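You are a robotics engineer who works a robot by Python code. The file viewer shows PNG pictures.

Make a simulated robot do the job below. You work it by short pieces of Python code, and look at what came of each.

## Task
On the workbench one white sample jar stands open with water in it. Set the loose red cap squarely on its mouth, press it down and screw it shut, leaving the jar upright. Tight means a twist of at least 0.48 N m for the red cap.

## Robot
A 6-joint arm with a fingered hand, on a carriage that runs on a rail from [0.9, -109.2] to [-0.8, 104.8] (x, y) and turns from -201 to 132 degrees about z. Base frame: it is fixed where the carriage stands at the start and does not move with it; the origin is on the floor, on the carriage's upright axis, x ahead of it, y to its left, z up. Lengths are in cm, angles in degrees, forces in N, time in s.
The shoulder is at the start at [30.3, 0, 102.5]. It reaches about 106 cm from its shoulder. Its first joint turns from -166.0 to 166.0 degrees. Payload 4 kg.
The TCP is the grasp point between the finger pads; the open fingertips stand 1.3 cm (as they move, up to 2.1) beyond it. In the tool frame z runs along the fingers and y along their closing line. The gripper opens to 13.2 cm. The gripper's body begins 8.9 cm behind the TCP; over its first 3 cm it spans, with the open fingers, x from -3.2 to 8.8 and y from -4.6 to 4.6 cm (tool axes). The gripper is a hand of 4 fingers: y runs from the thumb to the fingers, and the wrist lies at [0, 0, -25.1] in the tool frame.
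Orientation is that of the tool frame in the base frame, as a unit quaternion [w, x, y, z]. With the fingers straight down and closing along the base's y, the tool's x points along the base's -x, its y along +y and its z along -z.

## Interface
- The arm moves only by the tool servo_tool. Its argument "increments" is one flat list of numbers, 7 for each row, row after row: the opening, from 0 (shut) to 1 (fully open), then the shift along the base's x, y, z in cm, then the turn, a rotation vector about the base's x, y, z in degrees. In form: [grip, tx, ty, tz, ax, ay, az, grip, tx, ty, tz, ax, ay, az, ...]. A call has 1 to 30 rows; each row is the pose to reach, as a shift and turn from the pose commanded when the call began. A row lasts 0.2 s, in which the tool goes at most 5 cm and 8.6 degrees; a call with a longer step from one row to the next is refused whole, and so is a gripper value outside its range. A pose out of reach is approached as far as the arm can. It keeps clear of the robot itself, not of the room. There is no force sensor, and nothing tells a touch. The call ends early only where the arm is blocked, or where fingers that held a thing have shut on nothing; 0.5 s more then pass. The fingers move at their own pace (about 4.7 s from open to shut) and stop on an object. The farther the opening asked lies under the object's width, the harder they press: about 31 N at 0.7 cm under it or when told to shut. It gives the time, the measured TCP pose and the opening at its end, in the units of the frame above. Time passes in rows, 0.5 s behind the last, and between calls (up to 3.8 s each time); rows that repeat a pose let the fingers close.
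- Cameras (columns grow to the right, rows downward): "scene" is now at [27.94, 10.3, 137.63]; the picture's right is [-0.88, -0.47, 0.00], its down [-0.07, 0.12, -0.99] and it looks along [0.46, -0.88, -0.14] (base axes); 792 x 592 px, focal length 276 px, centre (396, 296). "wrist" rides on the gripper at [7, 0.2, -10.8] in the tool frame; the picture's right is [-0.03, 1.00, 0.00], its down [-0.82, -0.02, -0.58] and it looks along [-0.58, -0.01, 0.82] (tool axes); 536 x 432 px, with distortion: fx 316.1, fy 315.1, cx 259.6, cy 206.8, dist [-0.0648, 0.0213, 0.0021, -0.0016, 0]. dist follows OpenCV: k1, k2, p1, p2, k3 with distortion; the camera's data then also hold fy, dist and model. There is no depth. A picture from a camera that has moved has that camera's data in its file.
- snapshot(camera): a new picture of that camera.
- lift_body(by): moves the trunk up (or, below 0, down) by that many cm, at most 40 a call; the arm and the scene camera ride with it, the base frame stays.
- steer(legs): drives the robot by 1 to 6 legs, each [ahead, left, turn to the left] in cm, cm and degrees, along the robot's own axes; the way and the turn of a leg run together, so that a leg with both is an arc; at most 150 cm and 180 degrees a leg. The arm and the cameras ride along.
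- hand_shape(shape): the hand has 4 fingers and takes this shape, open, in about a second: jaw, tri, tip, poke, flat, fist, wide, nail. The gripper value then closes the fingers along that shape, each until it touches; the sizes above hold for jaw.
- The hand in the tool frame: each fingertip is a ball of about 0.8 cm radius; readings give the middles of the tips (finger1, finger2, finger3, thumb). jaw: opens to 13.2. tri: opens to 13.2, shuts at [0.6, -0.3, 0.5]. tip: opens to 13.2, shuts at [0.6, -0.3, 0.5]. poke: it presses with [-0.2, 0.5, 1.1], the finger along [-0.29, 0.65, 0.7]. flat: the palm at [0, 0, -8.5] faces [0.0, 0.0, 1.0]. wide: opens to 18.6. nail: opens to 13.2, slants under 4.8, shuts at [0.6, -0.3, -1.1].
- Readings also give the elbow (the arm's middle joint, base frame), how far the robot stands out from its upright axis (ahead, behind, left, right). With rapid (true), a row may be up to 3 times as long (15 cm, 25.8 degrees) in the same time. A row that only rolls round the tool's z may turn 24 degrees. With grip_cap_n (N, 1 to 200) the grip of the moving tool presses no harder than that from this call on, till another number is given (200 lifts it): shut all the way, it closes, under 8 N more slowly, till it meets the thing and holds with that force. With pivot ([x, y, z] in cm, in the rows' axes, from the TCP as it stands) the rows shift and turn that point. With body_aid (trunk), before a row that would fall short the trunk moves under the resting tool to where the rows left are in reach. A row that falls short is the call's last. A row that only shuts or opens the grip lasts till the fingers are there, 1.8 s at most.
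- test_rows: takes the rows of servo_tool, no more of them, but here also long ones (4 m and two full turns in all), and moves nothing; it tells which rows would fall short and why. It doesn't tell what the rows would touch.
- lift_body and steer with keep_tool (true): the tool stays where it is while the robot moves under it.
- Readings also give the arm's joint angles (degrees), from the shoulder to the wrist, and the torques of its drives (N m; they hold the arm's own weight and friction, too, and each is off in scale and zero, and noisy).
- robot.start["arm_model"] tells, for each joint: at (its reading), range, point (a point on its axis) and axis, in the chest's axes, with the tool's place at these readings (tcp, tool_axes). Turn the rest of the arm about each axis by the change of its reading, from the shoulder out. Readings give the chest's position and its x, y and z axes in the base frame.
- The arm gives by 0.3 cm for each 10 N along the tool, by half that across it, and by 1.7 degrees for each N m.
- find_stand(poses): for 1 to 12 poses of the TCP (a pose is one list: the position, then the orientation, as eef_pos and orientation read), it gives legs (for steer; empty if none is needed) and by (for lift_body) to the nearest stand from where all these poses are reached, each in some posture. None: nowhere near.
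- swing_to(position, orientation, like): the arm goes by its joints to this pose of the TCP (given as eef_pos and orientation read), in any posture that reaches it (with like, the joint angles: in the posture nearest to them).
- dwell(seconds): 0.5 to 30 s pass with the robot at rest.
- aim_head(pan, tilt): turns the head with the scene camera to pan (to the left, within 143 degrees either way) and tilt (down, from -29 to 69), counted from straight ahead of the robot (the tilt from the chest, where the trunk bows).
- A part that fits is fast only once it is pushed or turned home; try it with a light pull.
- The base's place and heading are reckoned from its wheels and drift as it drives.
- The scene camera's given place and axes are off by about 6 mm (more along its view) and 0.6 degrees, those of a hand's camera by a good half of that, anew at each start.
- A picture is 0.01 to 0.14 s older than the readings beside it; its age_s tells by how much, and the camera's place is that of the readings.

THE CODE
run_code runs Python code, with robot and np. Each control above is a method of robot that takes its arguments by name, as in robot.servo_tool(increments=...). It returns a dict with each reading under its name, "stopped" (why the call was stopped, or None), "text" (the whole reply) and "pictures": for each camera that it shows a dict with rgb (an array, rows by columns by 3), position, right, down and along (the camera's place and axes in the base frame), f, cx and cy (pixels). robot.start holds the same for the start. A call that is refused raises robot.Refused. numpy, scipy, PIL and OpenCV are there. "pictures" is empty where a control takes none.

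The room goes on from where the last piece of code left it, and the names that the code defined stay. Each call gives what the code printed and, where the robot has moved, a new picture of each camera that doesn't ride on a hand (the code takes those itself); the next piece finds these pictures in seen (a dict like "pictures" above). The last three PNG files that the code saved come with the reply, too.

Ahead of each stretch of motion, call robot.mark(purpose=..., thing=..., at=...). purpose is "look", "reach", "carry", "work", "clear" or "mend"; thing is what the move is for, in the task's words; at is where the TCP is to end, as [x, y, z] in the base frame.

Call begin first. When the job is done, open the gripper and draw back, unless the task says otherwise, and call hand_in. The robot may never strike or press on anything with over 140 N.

Request:
begin()

```text
The code runs in /workdir/runs/start0.
t: 0.0
eef_pos: [54.15, 5.32, 119.71]
orientation: [0.0, 0.0, 1.0, 0.0]
width: 13.19
shape: jaw
fingertips: [[1.8, 7.37, 0.54], [-1.77, 7.38, 0.56], [-1.78, -7.38, 0.52], [1.81, -7.4, 0.45]]
joint angles: [-12.3, -23.8, 0.0, 117.0, 0.0, 86.7, -77.7]
joint torques: [0.07, 0.04, -0.35, -8.74, -0.02, -0.01, 0.02]
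elbow: [17.02, -2.85, 142.83]
trunk travel left (down, up): [-34.0, 28.8]
robot x, y, heading: [-0.01, 0.14, 0.0]
stands out: [58.8, 30.0, 127.9, 132.3]
chest position: [30.29, 0.01, 102.43]
chest axes: [[1.0, 0.0, 0.0], [0.0, 1.0, 0.0], [0.0, 0.0, 1.0]]
head pan, tilt: [-62.2, 8.0]
at 0 s; pictures: scene
```

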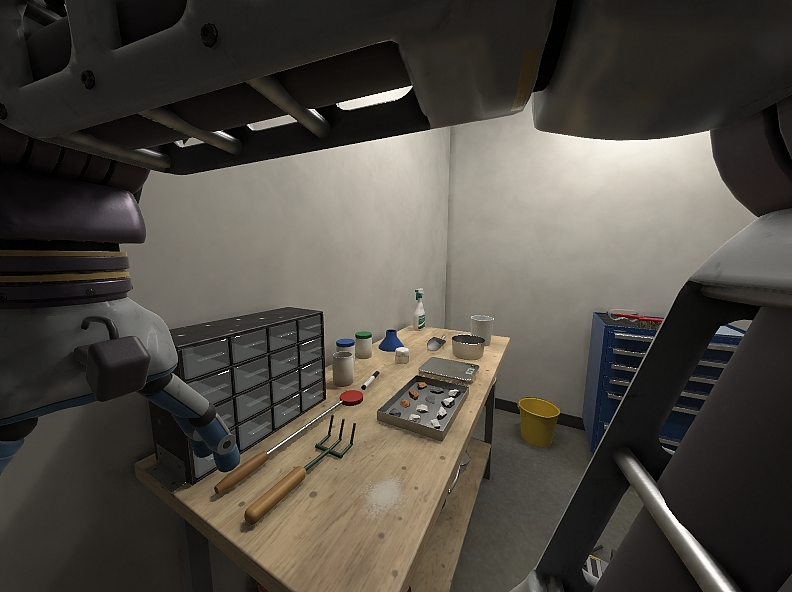

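```python
import json
from PIL import Image
s=robot.start
for k,v in s.items():
    if k not in('pictures','text'): print(k,v)
p=s['pictures']['scene']
print({k:v for k,v in p.items() if k!='rgb'})
im=Image.fromarray(p['rgb']); im.crop((280,280,540,460)).resize((1300,900),Image.LANCZOS).save('a.png')
r=robot.snapshot(camera='wrist')
w=r['pictures']['wrist']; print({k:v for k,v in w.items() if k!='rgb'})
Image.fromarray(w['rgb']).save('w.png')
```

```text
stopped None
t 0.0
eef_pos [54.15, 5.32, 119.71]
orientation [0.0, 0.0, 1.0, 0.0]
width 13.19
shape jaw
fingertips [[1.8, 7.37, 0.54], [-1.77, 7.38, 0.56], [-1.78, -7.38, 0.52], [1.81, -7.4, 0.45]]
joint angles [-12.3, -23.8, 0.0, 117.0, 0.0, 86.7, -77.7]
joint torques [0.07, 0.04, -0.35, -8.74, -0.02, -0.01, 0.02]
elbow [17.02, -2.85, 142.83]
trunk travel left (down, up) [-34.0, 28.8]
robot x, y, heading [-0.01, 0.14, 0.0]
stands out [58.8, 30.0, 127.9, 132.3]
chest position [30.29, 0.01, 102.43]
chest axes [[1.0, 0.0, 0.0], [0.0, 1.0, 0.0], [0.0, 0.0, 1.0]]
head pan, tilt [-62.2, 8.0]
arm_model {'at': [-12.32, -23.76, 0.0, 117.04, -0.01, 86.72, -77.68], 'range': [[-164.0, 164.0], [-84.0, 118.0], [0.0, 0.0], [2.0, 147.0], [-164.0, 164.0], [-115.0, 115.0], [-172.0, 172.0]], 'point': [[0.0, 0.0, -16.25], [0.0, 0.0, 0.0], [-5.01, -1.09, 11.64], [-13.11, -2.86, 40.42], [-1.15, -0.25, 43.73], [23.79, 5.19, 42.26], [23.79, 5.19, 35.26]], 'axis': [[0.0, 0.0, -1.0], [-0.2133, 0.977, 0.0], [0.0, 0.0, 0.0], [-0.2133, 0.977, 0.0], [0.9754, 0.213, -0.0573], [-0.2133, 0.977, -0.0001], [0.0, -0.0001, -1.0]], 'slides': [False, False, False, False, False, False, False], 'tcp': [23.79, 5.19, 17.13], 'tool_axes': [[-1.0, 0.0, 0.0], [0.0, 1.0, -0.0001], [0.0, -0.0001, -1.0]]}
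{'position': array([ 27.94,  10.3 , 137.63]), 'right': array([-0.8846, -0.4663,  0.    ]), 'down': array([-0.0652,  0.1236, -0.9902]), 'along': array([ 0.4618, -0.8759, -0.1397]), 'f': 275.8, 'cx': 396.0, 'cy': 296.0, 'age_s': 0.02}
{'position': array([ 47.2 ,   5.4 , 130.33]), 'right': array([2.610e-02, 9.997e-01, 8.000e-04]), 'down': array([ 0.8162, -0.0218,  0.5774]), 'along': array([ 0.5772, -0.0144, -0.8164]), 'f': 316.1, 'cx': 259.6, 'cy': 206.8, 'fy': 315.1, 'dist': array([-0.0648,  0.0213,  0.0021, -0.0016,  0.    ]), 'model': 'radial', 'age_s': 0.042}
at 0 s; pictures: a.png, w.png
```

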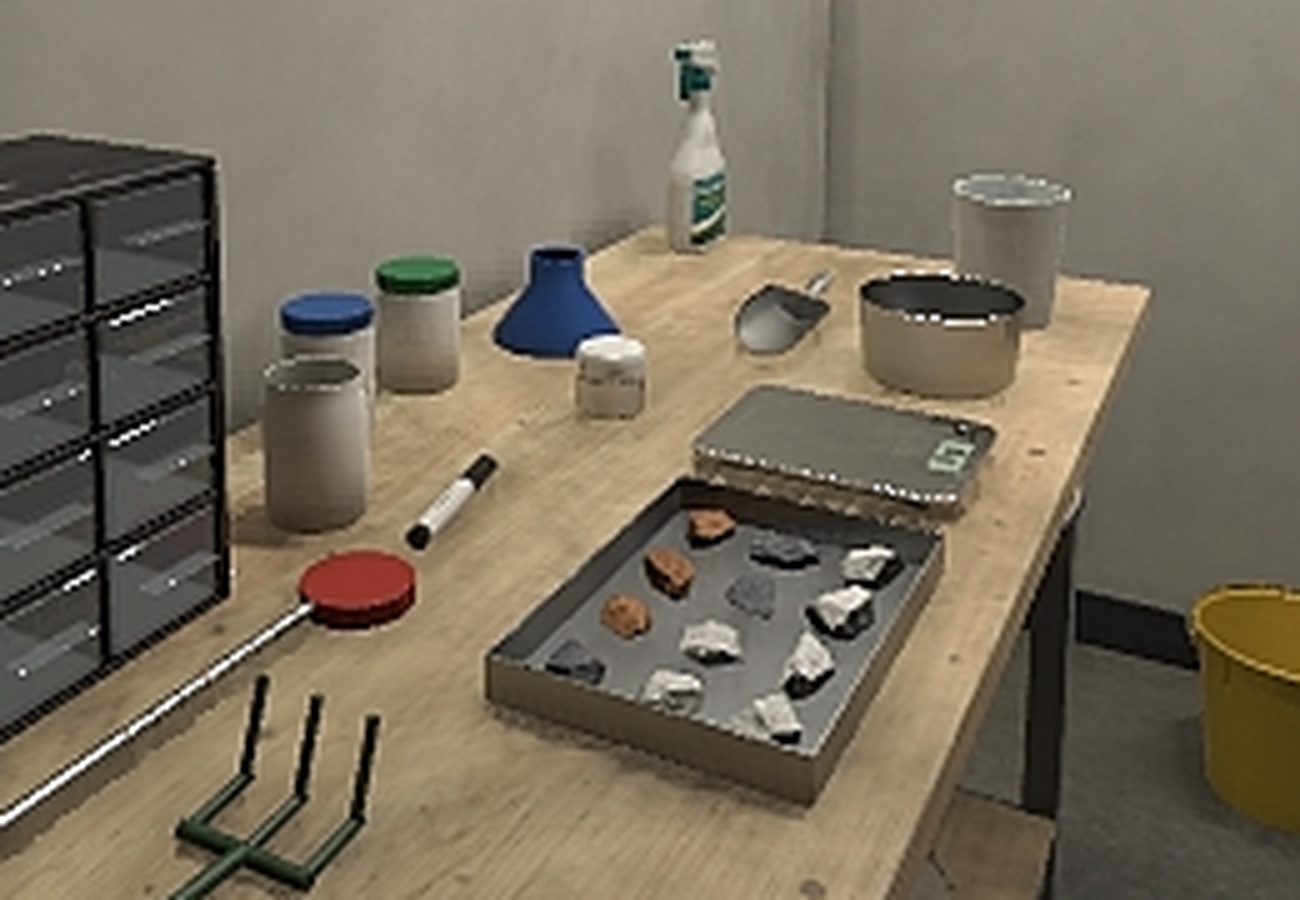

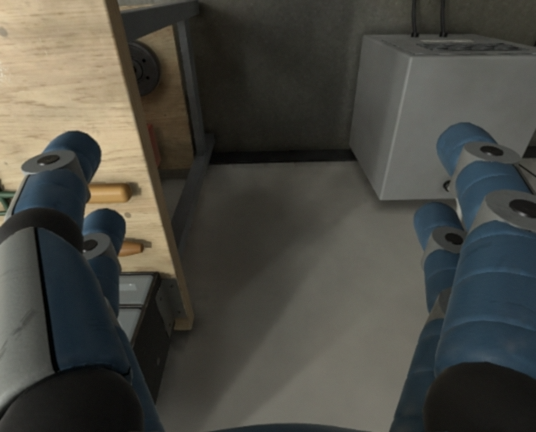

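```python
import cv2
from scipy.spatial.transform import Rotation as R
def ray(p,u,v):
    fx=p['f']; fy=p.get('fy',fx)
    if 'dist' in p:
        K=np.array([[fx,0,p['cx']],[0,fy,p['cy']],[0,0,1.]])
        x,y=cv2.undistortPoints(np.array([[[u,v]]],float),K,np.array(p['dist'],float))[0,0]
    else: x,y=(u-p['cx'])/fx,(v-p['cy'])/fy
    d=np.array(p['along'])+x*np.array(p['right'])+y*np.array(p['down'])
    return np.array(p['position'],float),d/np.linalg.norm(d)
def onz(p,u,v,z):
    o,d=ray(p,u,v); return o+d*(z-o[2])/d[2]
def proj(p,P):
    P=np.atleast_2d(P)-np.array(p['position'])
    c=np.stack([P@np.array(p['right']),P@np.array(p['down']),P@np.array(p['along'])],1)
    x,y=c[:,0]/c[:,2],c[:,1]/c[:,2]
    if 'dist' in p:
        k1,k2,p1,p2,k3=p['dist']; r2=x*x+y*y; k=1+k1*r2+k2*r2**2+k3*r2**3
        x,y=x*k+2*p1*x*y+p2*(r2+2*x*x), y*k+p1*(r2+2*y*y)+2*p2*x*y
    return np.stack([p['cx']+p['f']*x,p['cy']+p.get('fy',p['f'])*y],1)
def tri(obs):
    A=np.zeros((3,3));b=np.zeros(3);rs=[]
    for p,u,v in obs:
        o,d=ray(p,u,v);M=np.eye(3)-np.outer(d,d);A+=M;b+=M@o;rs.append((o,M))
    X=np.linalg.solve(A,b);return X.round(2),[round(float(np.linalg.norm(M@(X-o))),2) for o,M in rs]
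def crop(p,box,k,name):
    Image.fromarray(p['rgb']).crop(box).resize(((box[2]-box[0])*k,(box[3]-box[1])*k),Image.BICUBIC).save(name)
S0=p;W0=w
print(tri([(S0,248,518),(W0,135,191)]))
print(tri([(S0,216,490),(W0,145,246)]))
print(tri([(S0,135,462),(W0,188,330)]))
for z in (85,88,90):
    print(z,[ (n,onz(S0,u,v,z+h).round(1)) for n,u,v,h in [('cap',351.5,395.5,1.5),('jar',343.5,382,0),('far corner',510,337,0),('front edge',400,590,0),('cab corner',326,399,0),('blue',346,365,0)]])
```

```text
(array([ 71.05, -14.32,  91.86]), [0.98, 0.98])
(array([ 80.71, -14.59,  93.12]), [0.83, 0.83])
(array([97.15, -9.08, 97.3 ]), [0.4, 0.4])
85 [('cap', array([ 87.7, -67.5,  86.5])), ('jar', array([ 99.5, -77.6,  85. ])), ('far corner', array([  43.8, -182.4,   85. ])), ('front edge', array([ 44.6, -22.8,  85. ])), ('cab corner', array([ 96.3, -63.2,  85. ])), ('blue', array([110.2, -93. ,  85. ]))]
88 [('cap', array([ 84.2, -62.9,  89.5])), ('jar', array([ 95.4, -72.5,  88. ])), ('far corner', array([  42.9, -171.4,   88. ])), ('front edge', array([ 43.7, -20.9,  88. ])), ('cab corner', array([ 92.4, -59. ,  88. ])), ('blue', array([105.6, -87.1,  88. ]))]
90 [('cap', array([ 81.9, -59.9,  91.5])), ('jar', array([ 92.7, -69.2,  90. ])), ('far corner', array([  42.3, -164.1,   90. ])), ('front edge', array([ 43.1, -19.6,  90. ])), ('cab corner', array([ 89.8, -56.2,  90. ])), ('blue', array([102.4, -83.2,  90. ]))]
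at 0 s; pictures: none, as the robot has not moved
```

```python
crop(S0,(110,400,370,592),5,'a.png'); crop(W0,(0,130,230,400),4,'b.png')
```

```text
at 0 s; pictures: a.png, b.png
```

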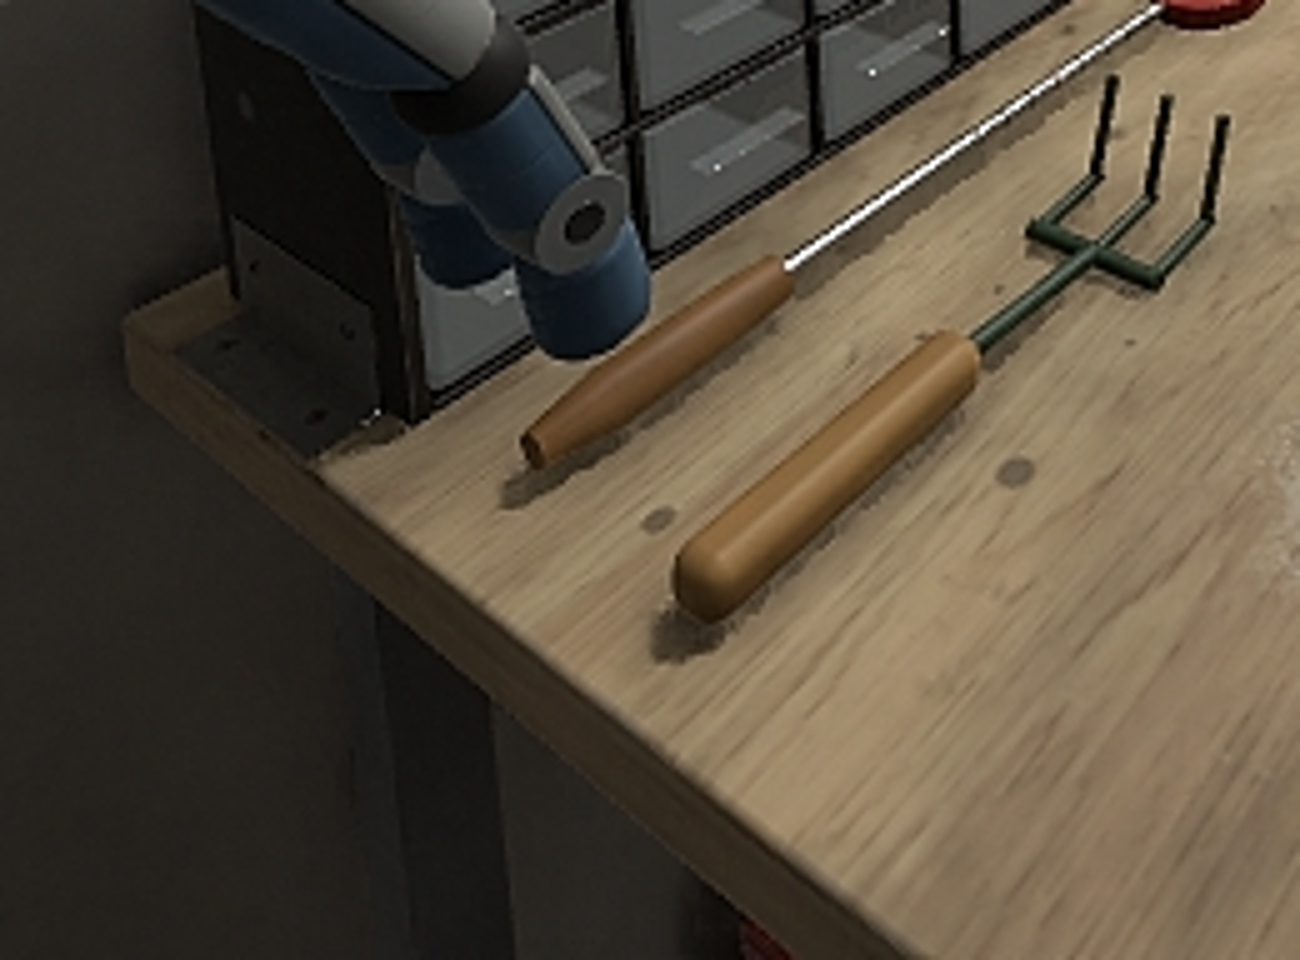

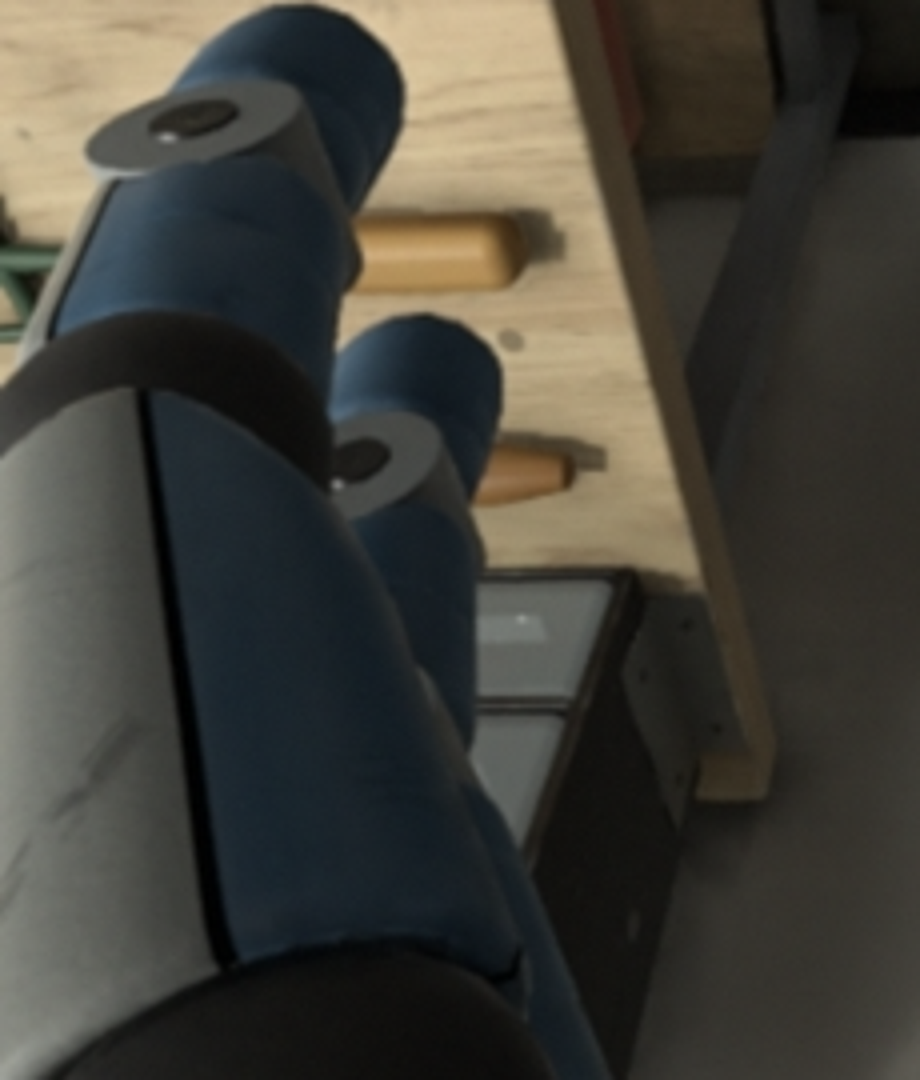

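```python
print(tri([(S0,241.4-.5,503.8-.5),(W0,127.75-.5,215.25-.5)]))
print(tri([(S0,134.5,464),(W0,191.5,328.8)]))
print(tri([(S0,216,489.5),(W0,142.5,247)]))
print(tri([(S0,110+318/5-.5,400+415/5-.5),(W0,688/4-.5,130+625/4-.5)]))
print(tri([(S0,110+228/5-.5,400+344/5-.5),(W0,717/4-.5,130+729/4-.5)]))
for z in (92,94,96):
    print(z,[ (n,onz(S0,u,v,z+h).round(1)) for n,u,v,h in [('cap',351.5,395.5,1.5),('jar',343.5,382,0),('far corner',510,337,0),('front edge',400,590,0),('cab corner',326,399,0),('blue',346,365,0)]])
r=robot.find_stand(poses=[[78,-55,96,0,0,1,0],[87,-64,105,0,0,1,0],[87,-64,118,0,0,1,0]]);print(r['text'])
```

```text
(array([ 76.59, -17.03,  90.24]), [0.52, 0.52])
(array([94.56, -8.  , 98.63]), [0.63, 0.63])
(array([ 81.44, -15.15,  92.58]), [0.65, 0.65])
(array([ 89.41, -11.59,  93.75]), [0.62, 0.62])
(array([ 93.33, -10.5 ,  96.19]), [0.61, 0.61])
92 [('cap', array([ 79.5, -56.8,  93.5])), ('jar', array([ 90. , -65.9,  92. ])), ('far corner', array([  41.7, -156.7,   92. ])), ('front edge', array([ 42.4, -18.4,  92. ])), ('cab corner', array([ 87.2, -53.4,  92. ])), ('blue', array([ 99.3, -79.3,  92. ]))]
94 [('cap', array([ 77.2, -53.8,  95.5])), ('jar', array([ 87.3, -62.5,  94. ])), ('far corner', array([  41.1, -149.4,   94. ])), ('front edge', array([ 41.8, -17.1,  94. ])), ('cab corner', array([ 84.6, -50.6,  94. ])), ('blue', array([ 96.2, -75.3,  94. ]))]
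96 [('cap', array([ 74.9, -50.8,  97.5])), ('jar', array([ 84.6, -59.2,  96. ])), ('far corner', array([  40.5, -142.1,   96. ])), ('front edge', array([ 41.2, -15.9,  96. ])), ('cab corner', array([ 82. , -47.8,  96. ])), ('blue', array([ 93. , -71.4,  96. ]))]
legs: [[0.41, -51.72, 0.0]]
by: 10.0
at 0 s; pictures: scene
```

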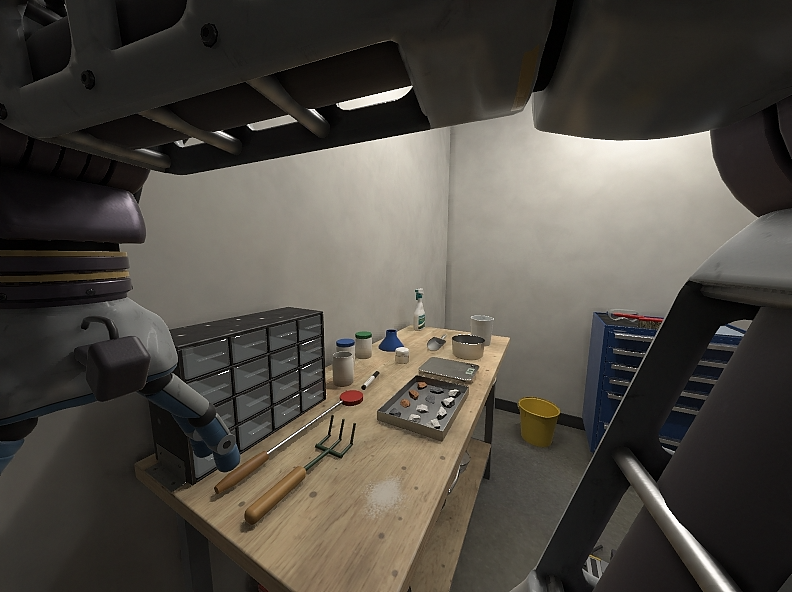

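```python
def show(r):
    for k in ('stopped','t','eef_pos','orientation','width','fingertips','joint angles','joint torques','robot x, y, heading','chest position'):
        if k in r: print(k,r[k])
robot.mark(purpose='reach',thing='red cap',at=[54.7,-62.7,119.7])
r=robot.steer(legs=[[0.54,-68,0]]); show(r)
S1a=r['pictures'].get('scene')
robot.mark(purpose='look',thing='red cap and open white sample jar',at=r['eef_pos'])
r=robot.aim_head(pan=-6,tilt=38); show(r)
S1=robot.snapshot(camera='scene')['pictures']['scene']
W1=robot.snapshot(camera='wrist')['pictures']['wrist']
print({k:v for k,v in S1.items() if k!='rgb'})
Image.fromarray(W1['rgb']).resize((1072,864),Image.BICUBIC).save('w.png')
```

```text
stopped None
t 3.6
eef_pos [54.75, -62.84, 119.49]
orientation [0.0, -0.002, 1.0, 0.0]
width 13.19
fingertips [[1.8, 7.37, 0.54], [-1.77, 7.38, 0.56], [-1.78, -7.38, 0.52], [1.81, -7.4, 0.45]]
joint angles [-12.3, -23.8, 0.0, 117.0, 0.0, 86.7, -77.7]
joint torques [-0.09, 0.03, -0.34, -8.67, 0.02, 0.03, 0.0]
robot x, y, heading [0.33, -68.19, 0.5]
chest position [30.98, -68.08, 102.53]
stopped None
t 5.3
eef_pos [54.65, -62.86, 119.63]
orientation [0.0, -0.002, 1.0, 0.0]
width 13.19
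fingertips [[1.8, 7.37, 0.54], [-1.77, 7.38, 0.56], [-1.78, -7.38, 0.52], [1.81, -7.4, 0.45]]
joint angles [-12.3, -23.8, 0.0, 117.0, 0.0, 86.7, -77.7]
joint torques [-0.1, -0.06, -0.37, -8.73, -0.02, 0.03, 0.01]
robot x, y, heading [0.81, -67.88, -0.1]
chest position [30.89, -68.06, 102.53]
{'position': array([ 32.85, -49.97, 132.57]), 'right': array([-0.1029, -0.9947,  0.    ]), 'down': array([-0.6125,  0.0634, -0.7879]), 'along': array([ 0.7838, -0.0811, -0.6157]), 'f': 275.8, 'cx': 396.0, 'cy': 296.0, 'age_s': 0.03}
at 5 s; pictures: scene, w.png
```

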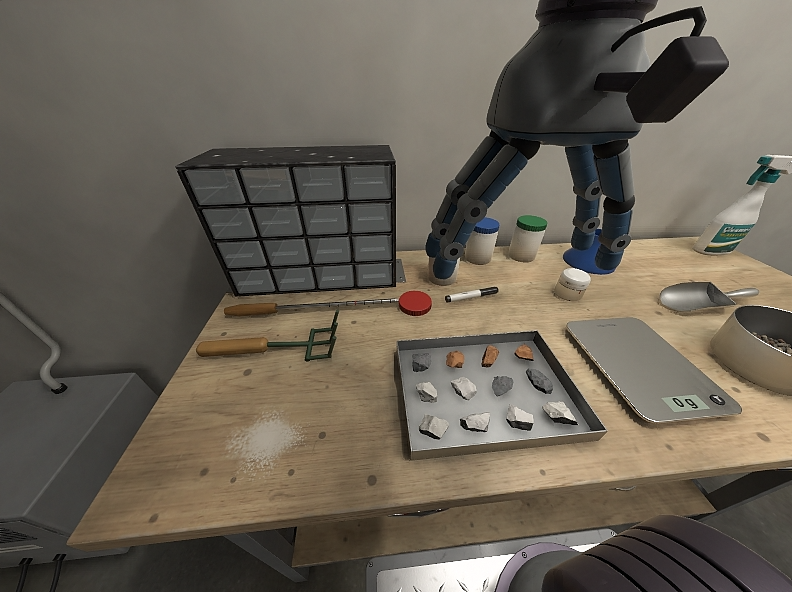

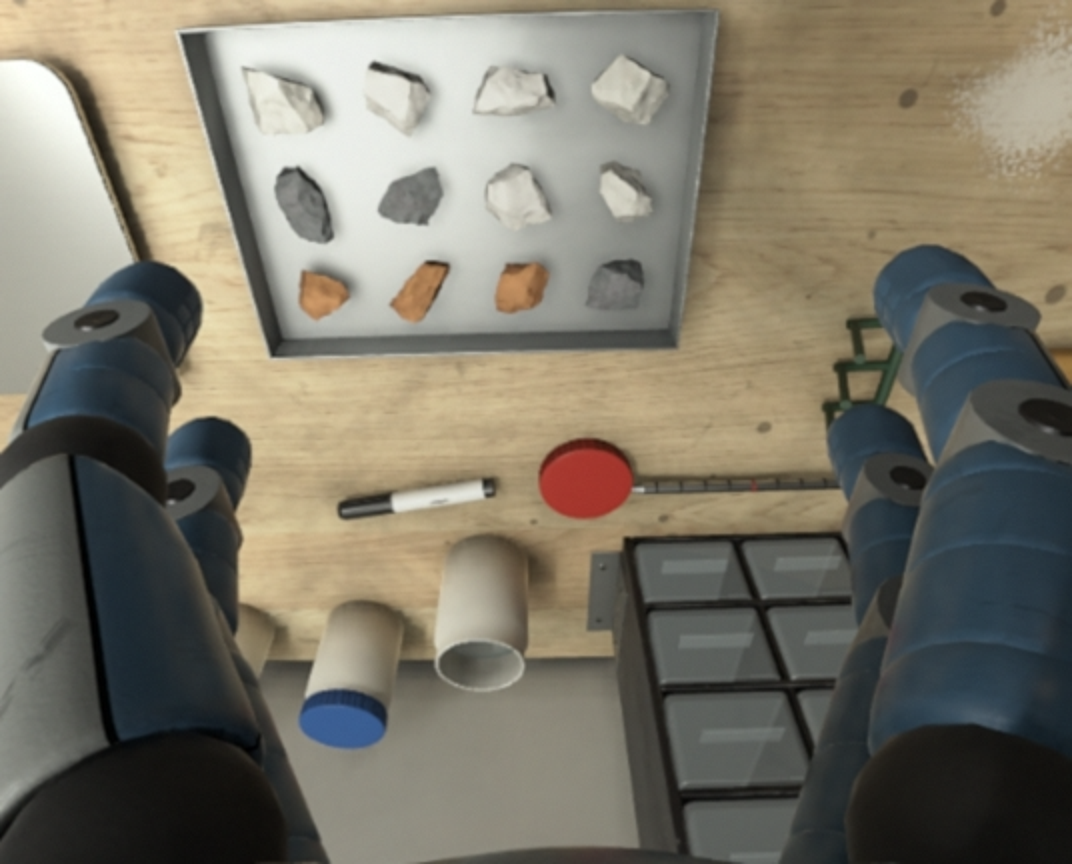

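```python
crop(W1,(190,200,350,360),7,'a.png'); crop(S1,(370,200,530,330),7,'b.png'); crop(S0,(310,320,400,415),11,'c.png')
print({k:v for k,v in W1.items() if k!='rgb'})
```

```text
{'position': array([ 47.76, -62.55, 130.29]), 'right': array([ 2.300e-02,  9.997e-01, -8.000e-04]), 'down': array([ 0.8161, -0.0183,  0.5777]), 'along': array([ 0.5774, -0.0139, -0.8163]), 'f': 316.1, 'cx': 259.6, 'cy': 206.8, 'fy': 315.1, 'dist': array([-0.0648,  0.0213,  0.0021, -0.0016,  0.    ]), 'model': 'radial', 'age_s': 0.018}
at 5 s; pictures: a.png, b.png, c.png
```

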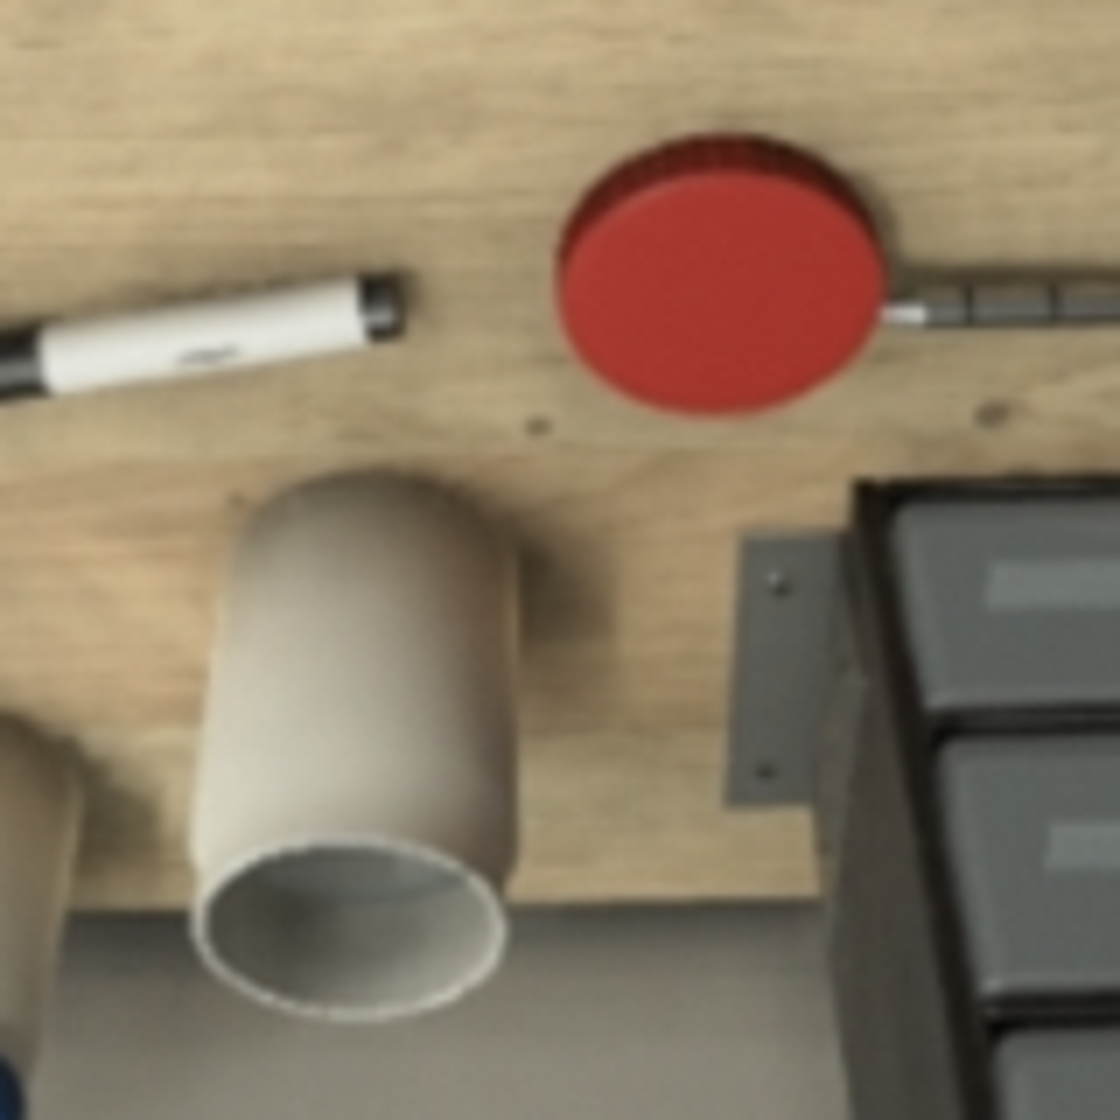

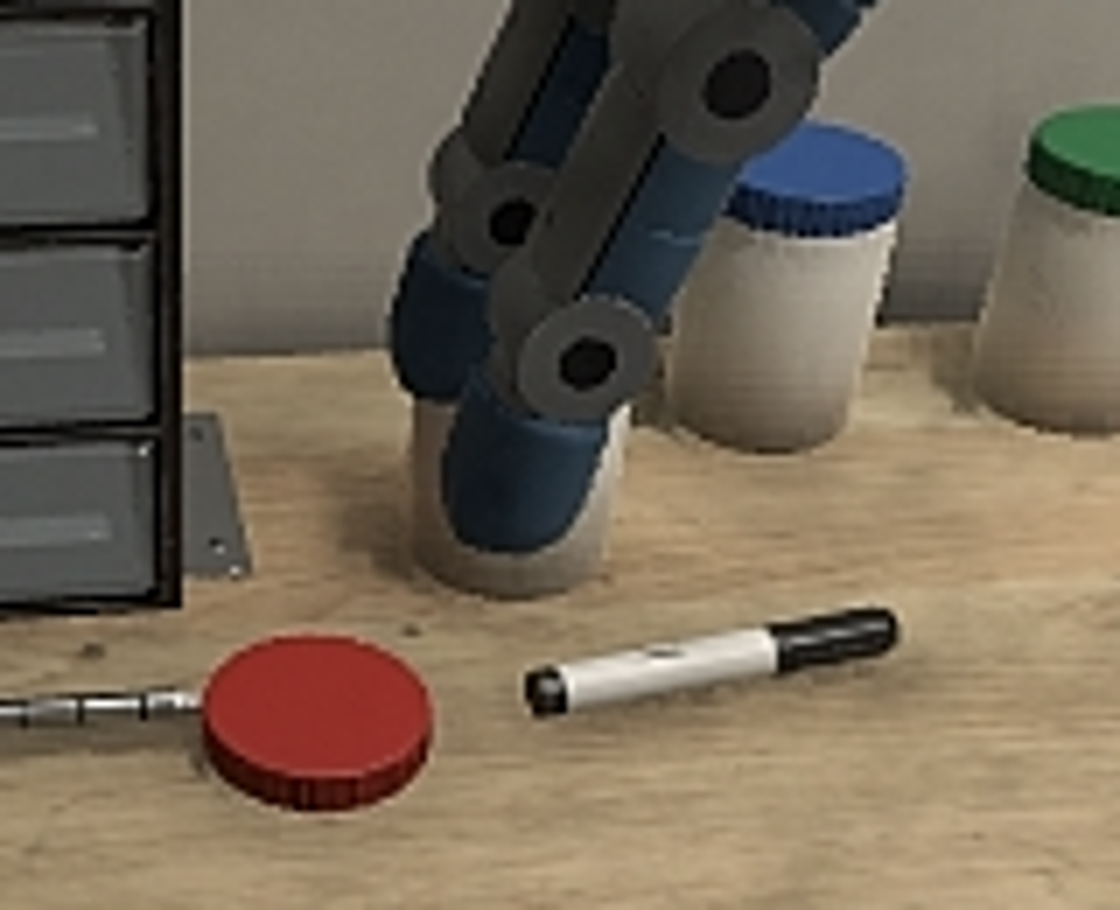

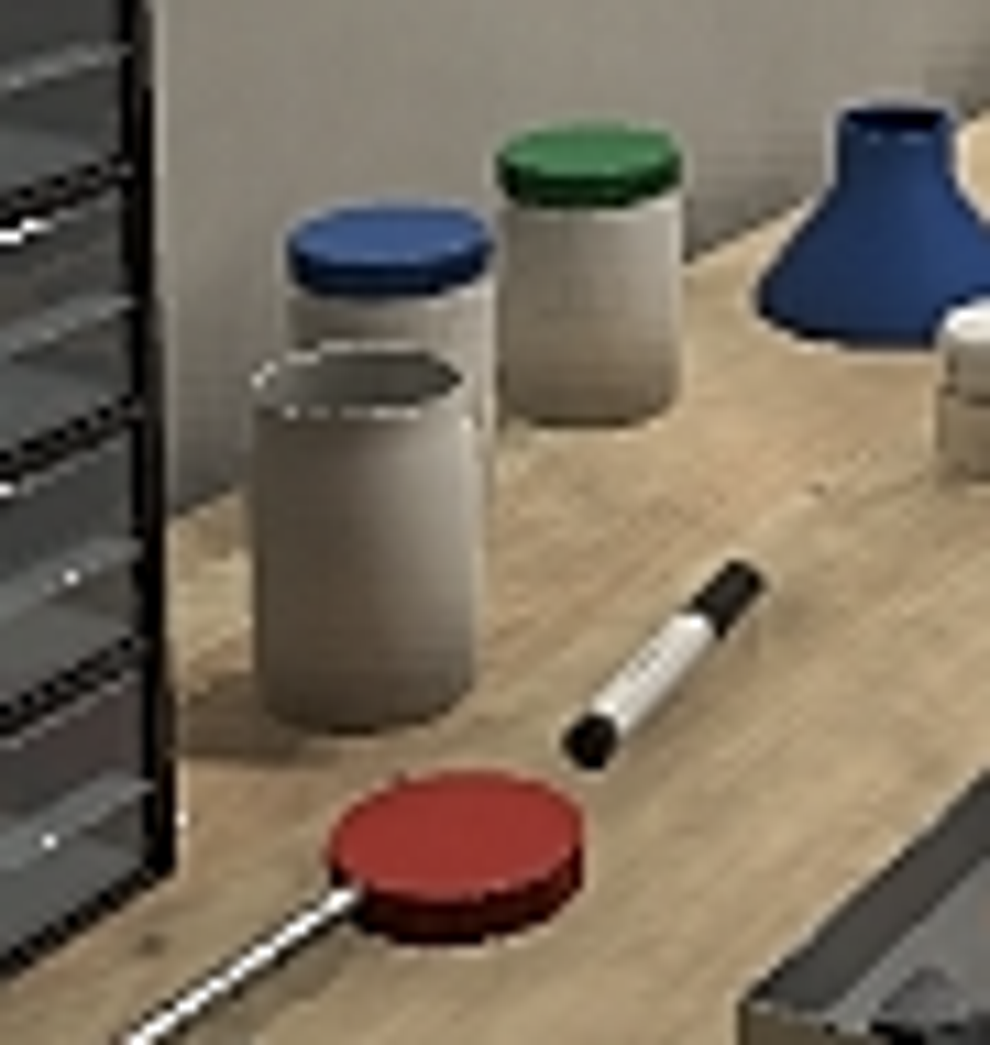

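```python
def px(box,k,u,v): return (box[0]+u/k-.5, box[1]+v/k-.5)
a=lambda u,v:(W1,*px((190,200),7,u,v)); b=lambda u,v:(S1,*px((370,200),7,u,v)); c=lambda u,v:(S0,*px((310,320),11,u,v))
print('cap',tri([a(722,292),b(317,707),c(457,837)]),tri([a(722,292),b(317,707)]),tri([a(722,292),c(457,837)]))
print('knot',tri([a(992,413),b(92,651),c(150,943)]))
print('knot2',tri([a(538,427),b(411,630),c(400,778)]))
print('cab corner',tri([a(857,482),b(181,605),c(172,872)]))
print('mouth',tri([a(350,927),c(360,380)]))
print('marker end',tri([a(400,302),b(535,692),c(590,742)]))
print('cab top',tri([(S1,396,161),(S0,323,311)]))
print('blue',tri([(W1,171.5,361),b(815,165),c(391,232)]))
for z in (88,89,90,91):
    print(z,'cap',[onz(*a(u,v),z+1.5).round(1) for u,v in [(560,292),(886,285),(722,170),(715,416)]],'bot',onz(*a(725,134),z).round(1))
    print('  jar bottom front',onz(*a(372,472),z).round(1))
```

```text
cap (array([ 81.1 , -58.64,  92.67]), [0.52, 0.71, 0.38]) (array([ 78.42, -58.6 ,  95.47]), [0.24, 0.24]) (array([ 80.9 , -58.16,  92.68]), [0.2, 0.2])
knot (array([ 86.72, -51.61,  91.23]), [0.5, 0.71, 0.31])
knot2 (array([ 86.57, -62.87,  91.39]), [0.56, 0.78, 0.4])
cab corner (array([ 88.85, -54.88,  91.39]), [0.56, 0.82, 0.38])
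mouth (array([ 90.83, -66.61, 102.36]), [0.0, 0.0])
marker end (array([ 81.36, -65.95,  92.47]), [0.55, 0.75, 0.41])
cab top (array([ 89.33, -55.81, 120.53]), [0.05, 0.05])
blue (array([ 99.24, -79.52, 102.71]), [0.91, 1.14, 0.33])
88 cap [array([ 83.9, -61.7,  89.5]), array([ 83.9, -53.7,  89.5]), array([ 80.2, -57.9,  89.5]), array([ 88.2, -57.8,  89.5])] bot [ 80.3 -57.7  88. ]
  jar bottom front [ 91.6 -66.8  88. ]
89 cap [array([ 83. , -61.7,  90.5]), array([ 83. , -53.9,  90.5]), array([ 79.4, -58. ,  90.5]), array([ 87.2, -57.9,  90.5])] bot [ 79.5 -57.8  89. ]
  jar bottom front [ 90.6 -66.7  89. ]
90 cap [array([ 82.1, -61.8,  91.5]), array([ 82.1, -54.2,  91.5]), array([ 78.6, -58.1,  91.5]), array([ 86.2, -58. ,  91.5])] bot [ 78.7 -57.9  90. ]
  jar bottom front [ 89.5 -66.6  90. ]
91 cap [array([ 81.2, -61.8,  92.5]), array([ 81.2, -54.4,  92.5]), array([ 77.8, -58.2,  92.5]), array([ 85.3, -58.1,  92.5])] bot [ 77.9 -58.   91. ]
  jar bottom front [ 88.5 -66.5  91. ]
at 5 s; pictures: none, as the robot has not moved
```

```python
print(S1a is not None and {k:v for k,v in S1a.items() if k!='rgb'})
crop(S1,(560,0,760,160),6,'a.png'); crop(S1a,(20,280,220,440),6,'b.png'); Image.fromarray(S1a['rgb']).save('c.png')
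```

```text
False
Traceback (most recent call last):
  File "code8", line 3, in <module>
    crop(S1,(560,0,760,160),6,'a.png'); crop(S1a,(20,280,220,440),6,'b.png'); Image.fromarray(S1a['rgb']).save('c.png')
                                        ~~~~^^^^^^^^^^^^^^^^^^^^^^^^^^^^^^^^
  File "code2", line 28, in crop
    Image.fromarray(p['rgb']).crop(box).resize(((box[2]-box[0])*k,(box[3]-box[1])*k),Image.BICUBIC).save(name)
                    ~^^^^^^^
TypeError: 'NoneType' object is not subscriptable
at 5 s; pictures: a.png
```

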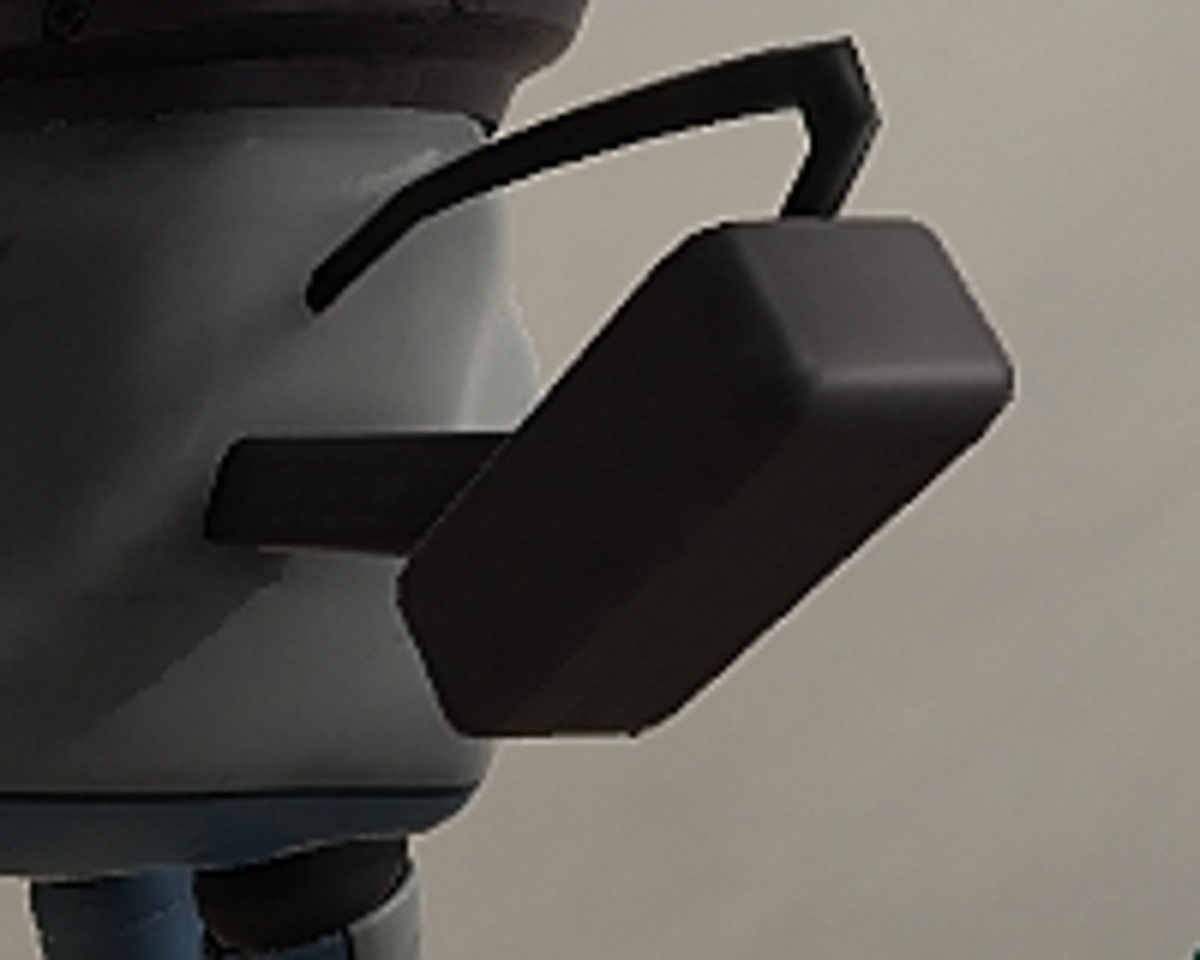

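```python
crop(S0,(40,290,200,420),7,'b.png')
def totool(p,pos,q):
    Rm=R.from_quat([q[1],q[2],q[3],q[0]]).as_matrix(); d=dict(p)
    d['position']=Rm.T@(np.array(p['position'])-np.array(pos))
    for k in('right','down','along'): d[k]=Rm.T@np.array(p[k])
    return d
T0=totool(S0,s['eef_pos'],s['orientation']); T1=totool(S1,r['eef_pos'],r['orientation'])
def ony(p,u,v,y):
    o,d=ray(p,u,v); return (o+d*(y-o[1])/d[1]).round(2)
for n,u,v in [('corner near',815,385),('corner far',1012,375),('cable',850,60),('cable2',870,120),('low near',460,735),('low far',640,735),('cable root',318,300),('top near',715,228),('top far',925,222)]:
    print(n,[ony(T1,*px((560,0),6,u,v),y) for y in (-1.3,0.2,1.7)])
```

```text
corner near [array([  7.89,  -1.3 , -13.5 ]), array([  9.34,   0.2 , -13.44]), array([ 10.8 ,   1.7 , -13.38])]
corner far [array([  9.22,  -1.3 , -13.5 ]), array([ 10.53,   0.2 , -13.44]), array([ 11.85,   1.7 , -13.39])]
cable [array([  6.92,  -1.3 , -15.25]), array([  8.48,   0.2 , -15.01]), array([ 10.04,   1.7 , -14.77])]
cable2 [array([  7.3 ,  -1.3 , -14.91]), array([  8.82,   0.2 , -14.7 ]), array([ 10.33,   1.7 , -14.5 ])]
low near [array([  6.25,  -1.3 , -11.23]), array([  7.88,   0.2 , -11.41]), array([  9.5 ,   1.7 , -11.59])]
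low far [array([  7.92,  -1.3 , -11.4 ]), array([  9.37,   0.2 , -11.56]), array([ 10.83,   1.7 , -11.72])]
cable root [array([  2.48,  -1.3 , -14.31]), array([  4.5 ,   0.2 , -14.16]), array([  6.53,   1.7 , -14.02])]
top near [array([  6.46,  -1.3 , -14.44]), array([  8.06,   0.2 , -14.29]), array([  9.67,   1.7 , -14.13])]
top far [array([  8.08,  -1.3 , -14.33]), array([  9.52,   0.2 , -14.18]), array([ 10.95,   1.7 , -14.04])]
at 5 s; pictures: b.png
```

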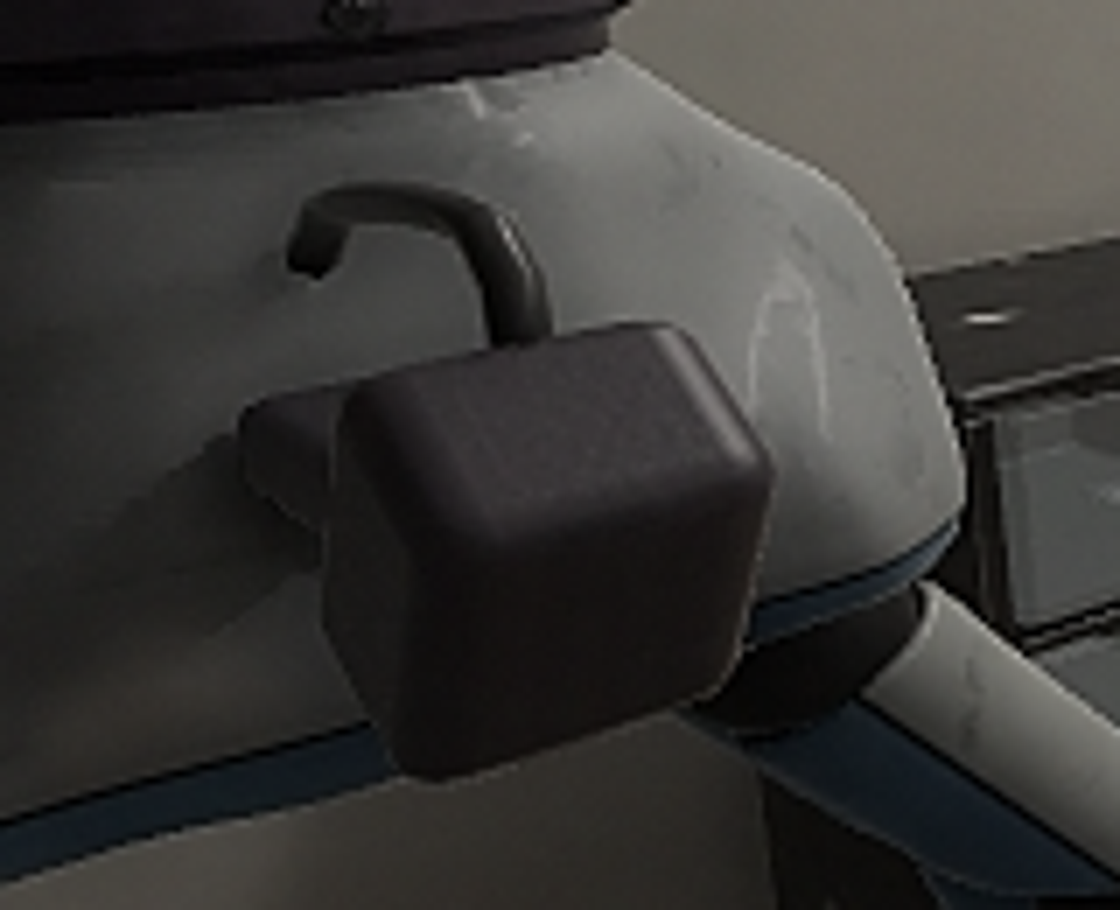

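```python
CMD={'p':np.array([54.70,-62.87,119.62]),'yaw':0.0,'g':1.0}
R0=R.from_quat([0,1,0,0])
LOG=[]
def rows_to(p=None,yaw=None,g=None,n=None,ease=True):
    p=CMD['p'] if p is None else np.array(p,float); yaw=CMD['yaw'] if yaw is None else yaw; g=CMD['g'] if g is None else g
    d=p-CMD['p']; dy=yaw-CMD['yaw']
    if n is None: n=int(max(2,np.ceil(np.linalg.norm(d)/2.8),np.ceil(abs(dy)/5.4)))
    out=[]
    for i in range(1,n+1):
        t=i/n; s_=t*t*(3-2*t) if ease else t
        out+=[float(CMD['g']+(g-CMD['g'])*t),*map(float,d*s_),0.,0.,float(dy*s_)]
    return out,p,yaw,g
def go(p=None,yaw=None,g=None,n=None,ease=True,**kw):
    rows,p,yaw,g=rows_to(p,yaw,g,n,ease)
    r=robot.servo_tool(increments=rows,**kw)
    CMD.update(p=p.copy(),yaw=yaw,g=g); LOG.append((dict(CMD),r)); return r
def pics(r=None):
    w=robot.snapshot(camera='wrist')['pictures']['wrist']; s_=robot.snapshot(camera='scene')['pictures']['scene']
    w['cmd']=dict(CMD); s_['cmd']=dict(CMD); return w,s_
rows=[]
for p_,y_ in [((75,-65,113),25),((80,-60,104),70),((81.2,-58.1,93.5),80),((81.2,-58.1,108),80),((90.8,-66.6,108),80),((90.8,-66.6,102),80),((90.8,-66.6,102),-40),((90.8,-66.6,102),-150)]:
    rows+=[1.0,*map(float,np.array(p_)-CMD['p']),0,0,y_]
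rows+=[1.0,*map(float,np.array((90.8,-66.6,102))-CMD['p']),0,0,-255]
print(robot.test_rows(increments=rows)['text'])
robot.mark(purpose='reach',thing='red cap',at=[81.2,-58.1,93.5])
r=go((75,-65,113),25); show(r); print(r['pictures'].keys())
W2,S2=pics(); crop(W2,(0,0,536,432),2,'w.png')
```

```text
every row is in reach
fingertips at the last pose, as now bent (base frame): [[84.1, -70.2, 101.5], [83.1, -66.7, 101.5], [97.4, -62.9, 101.5], [98.4, -66.3, 101.5]]
stopped None
t 7.2
eef_pos [74.89, -64.94, 112.97]
orientation [0.001, -0.217, 0.976, 0.001]
width 13.19
fingertips [[1.8, 7.37, 0.54], [-1.77, 7.38, 0.56], [-1.78, -7.38, 0.52], [1.81, -7.4, 0.45]]
joint angles [-3.9, 3.9, 0.0, 102.1, 0.2, 74.0, -111.0]
joint torques [-0.3, -10.33, -0.38, -8.5, -0.09, -0.06, 0.04]
robot x, y, heading [0.81, -67.88, -0.1]
chest position [30.89, -68.06, 102.53]
dict_keys([])
at 7 s; pictures: scene, w.png
```

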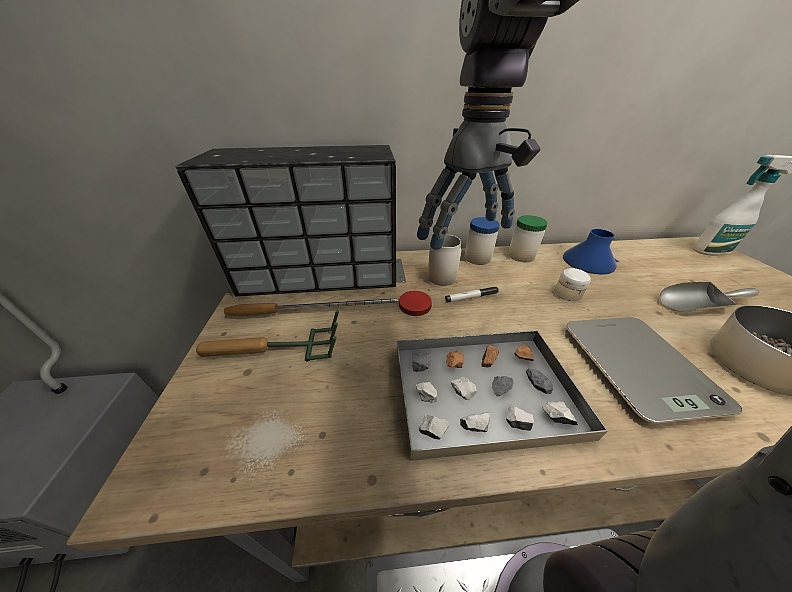

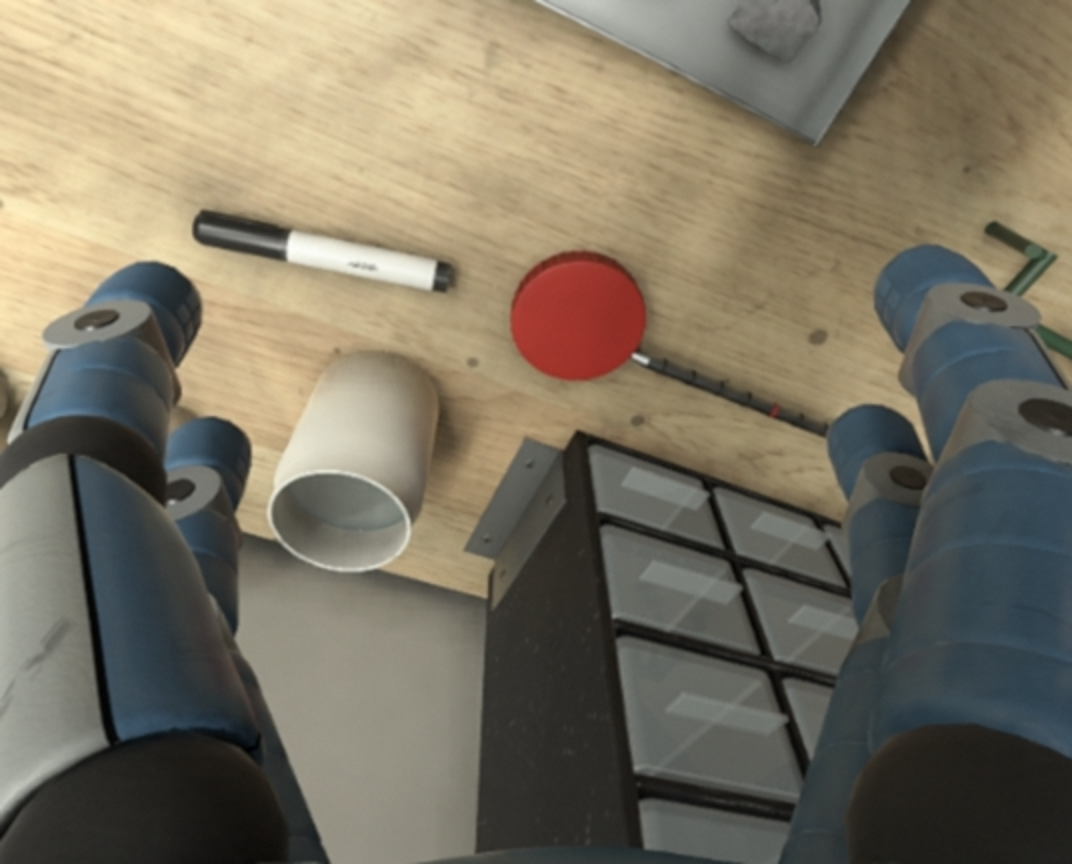

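```python
crop(W2,(120,110,340,310),5,'a.png'); crop(S2,(400,0,600,300),4,'b.png')
```

```text
at 7 s; pictures: a.png, b.png
```

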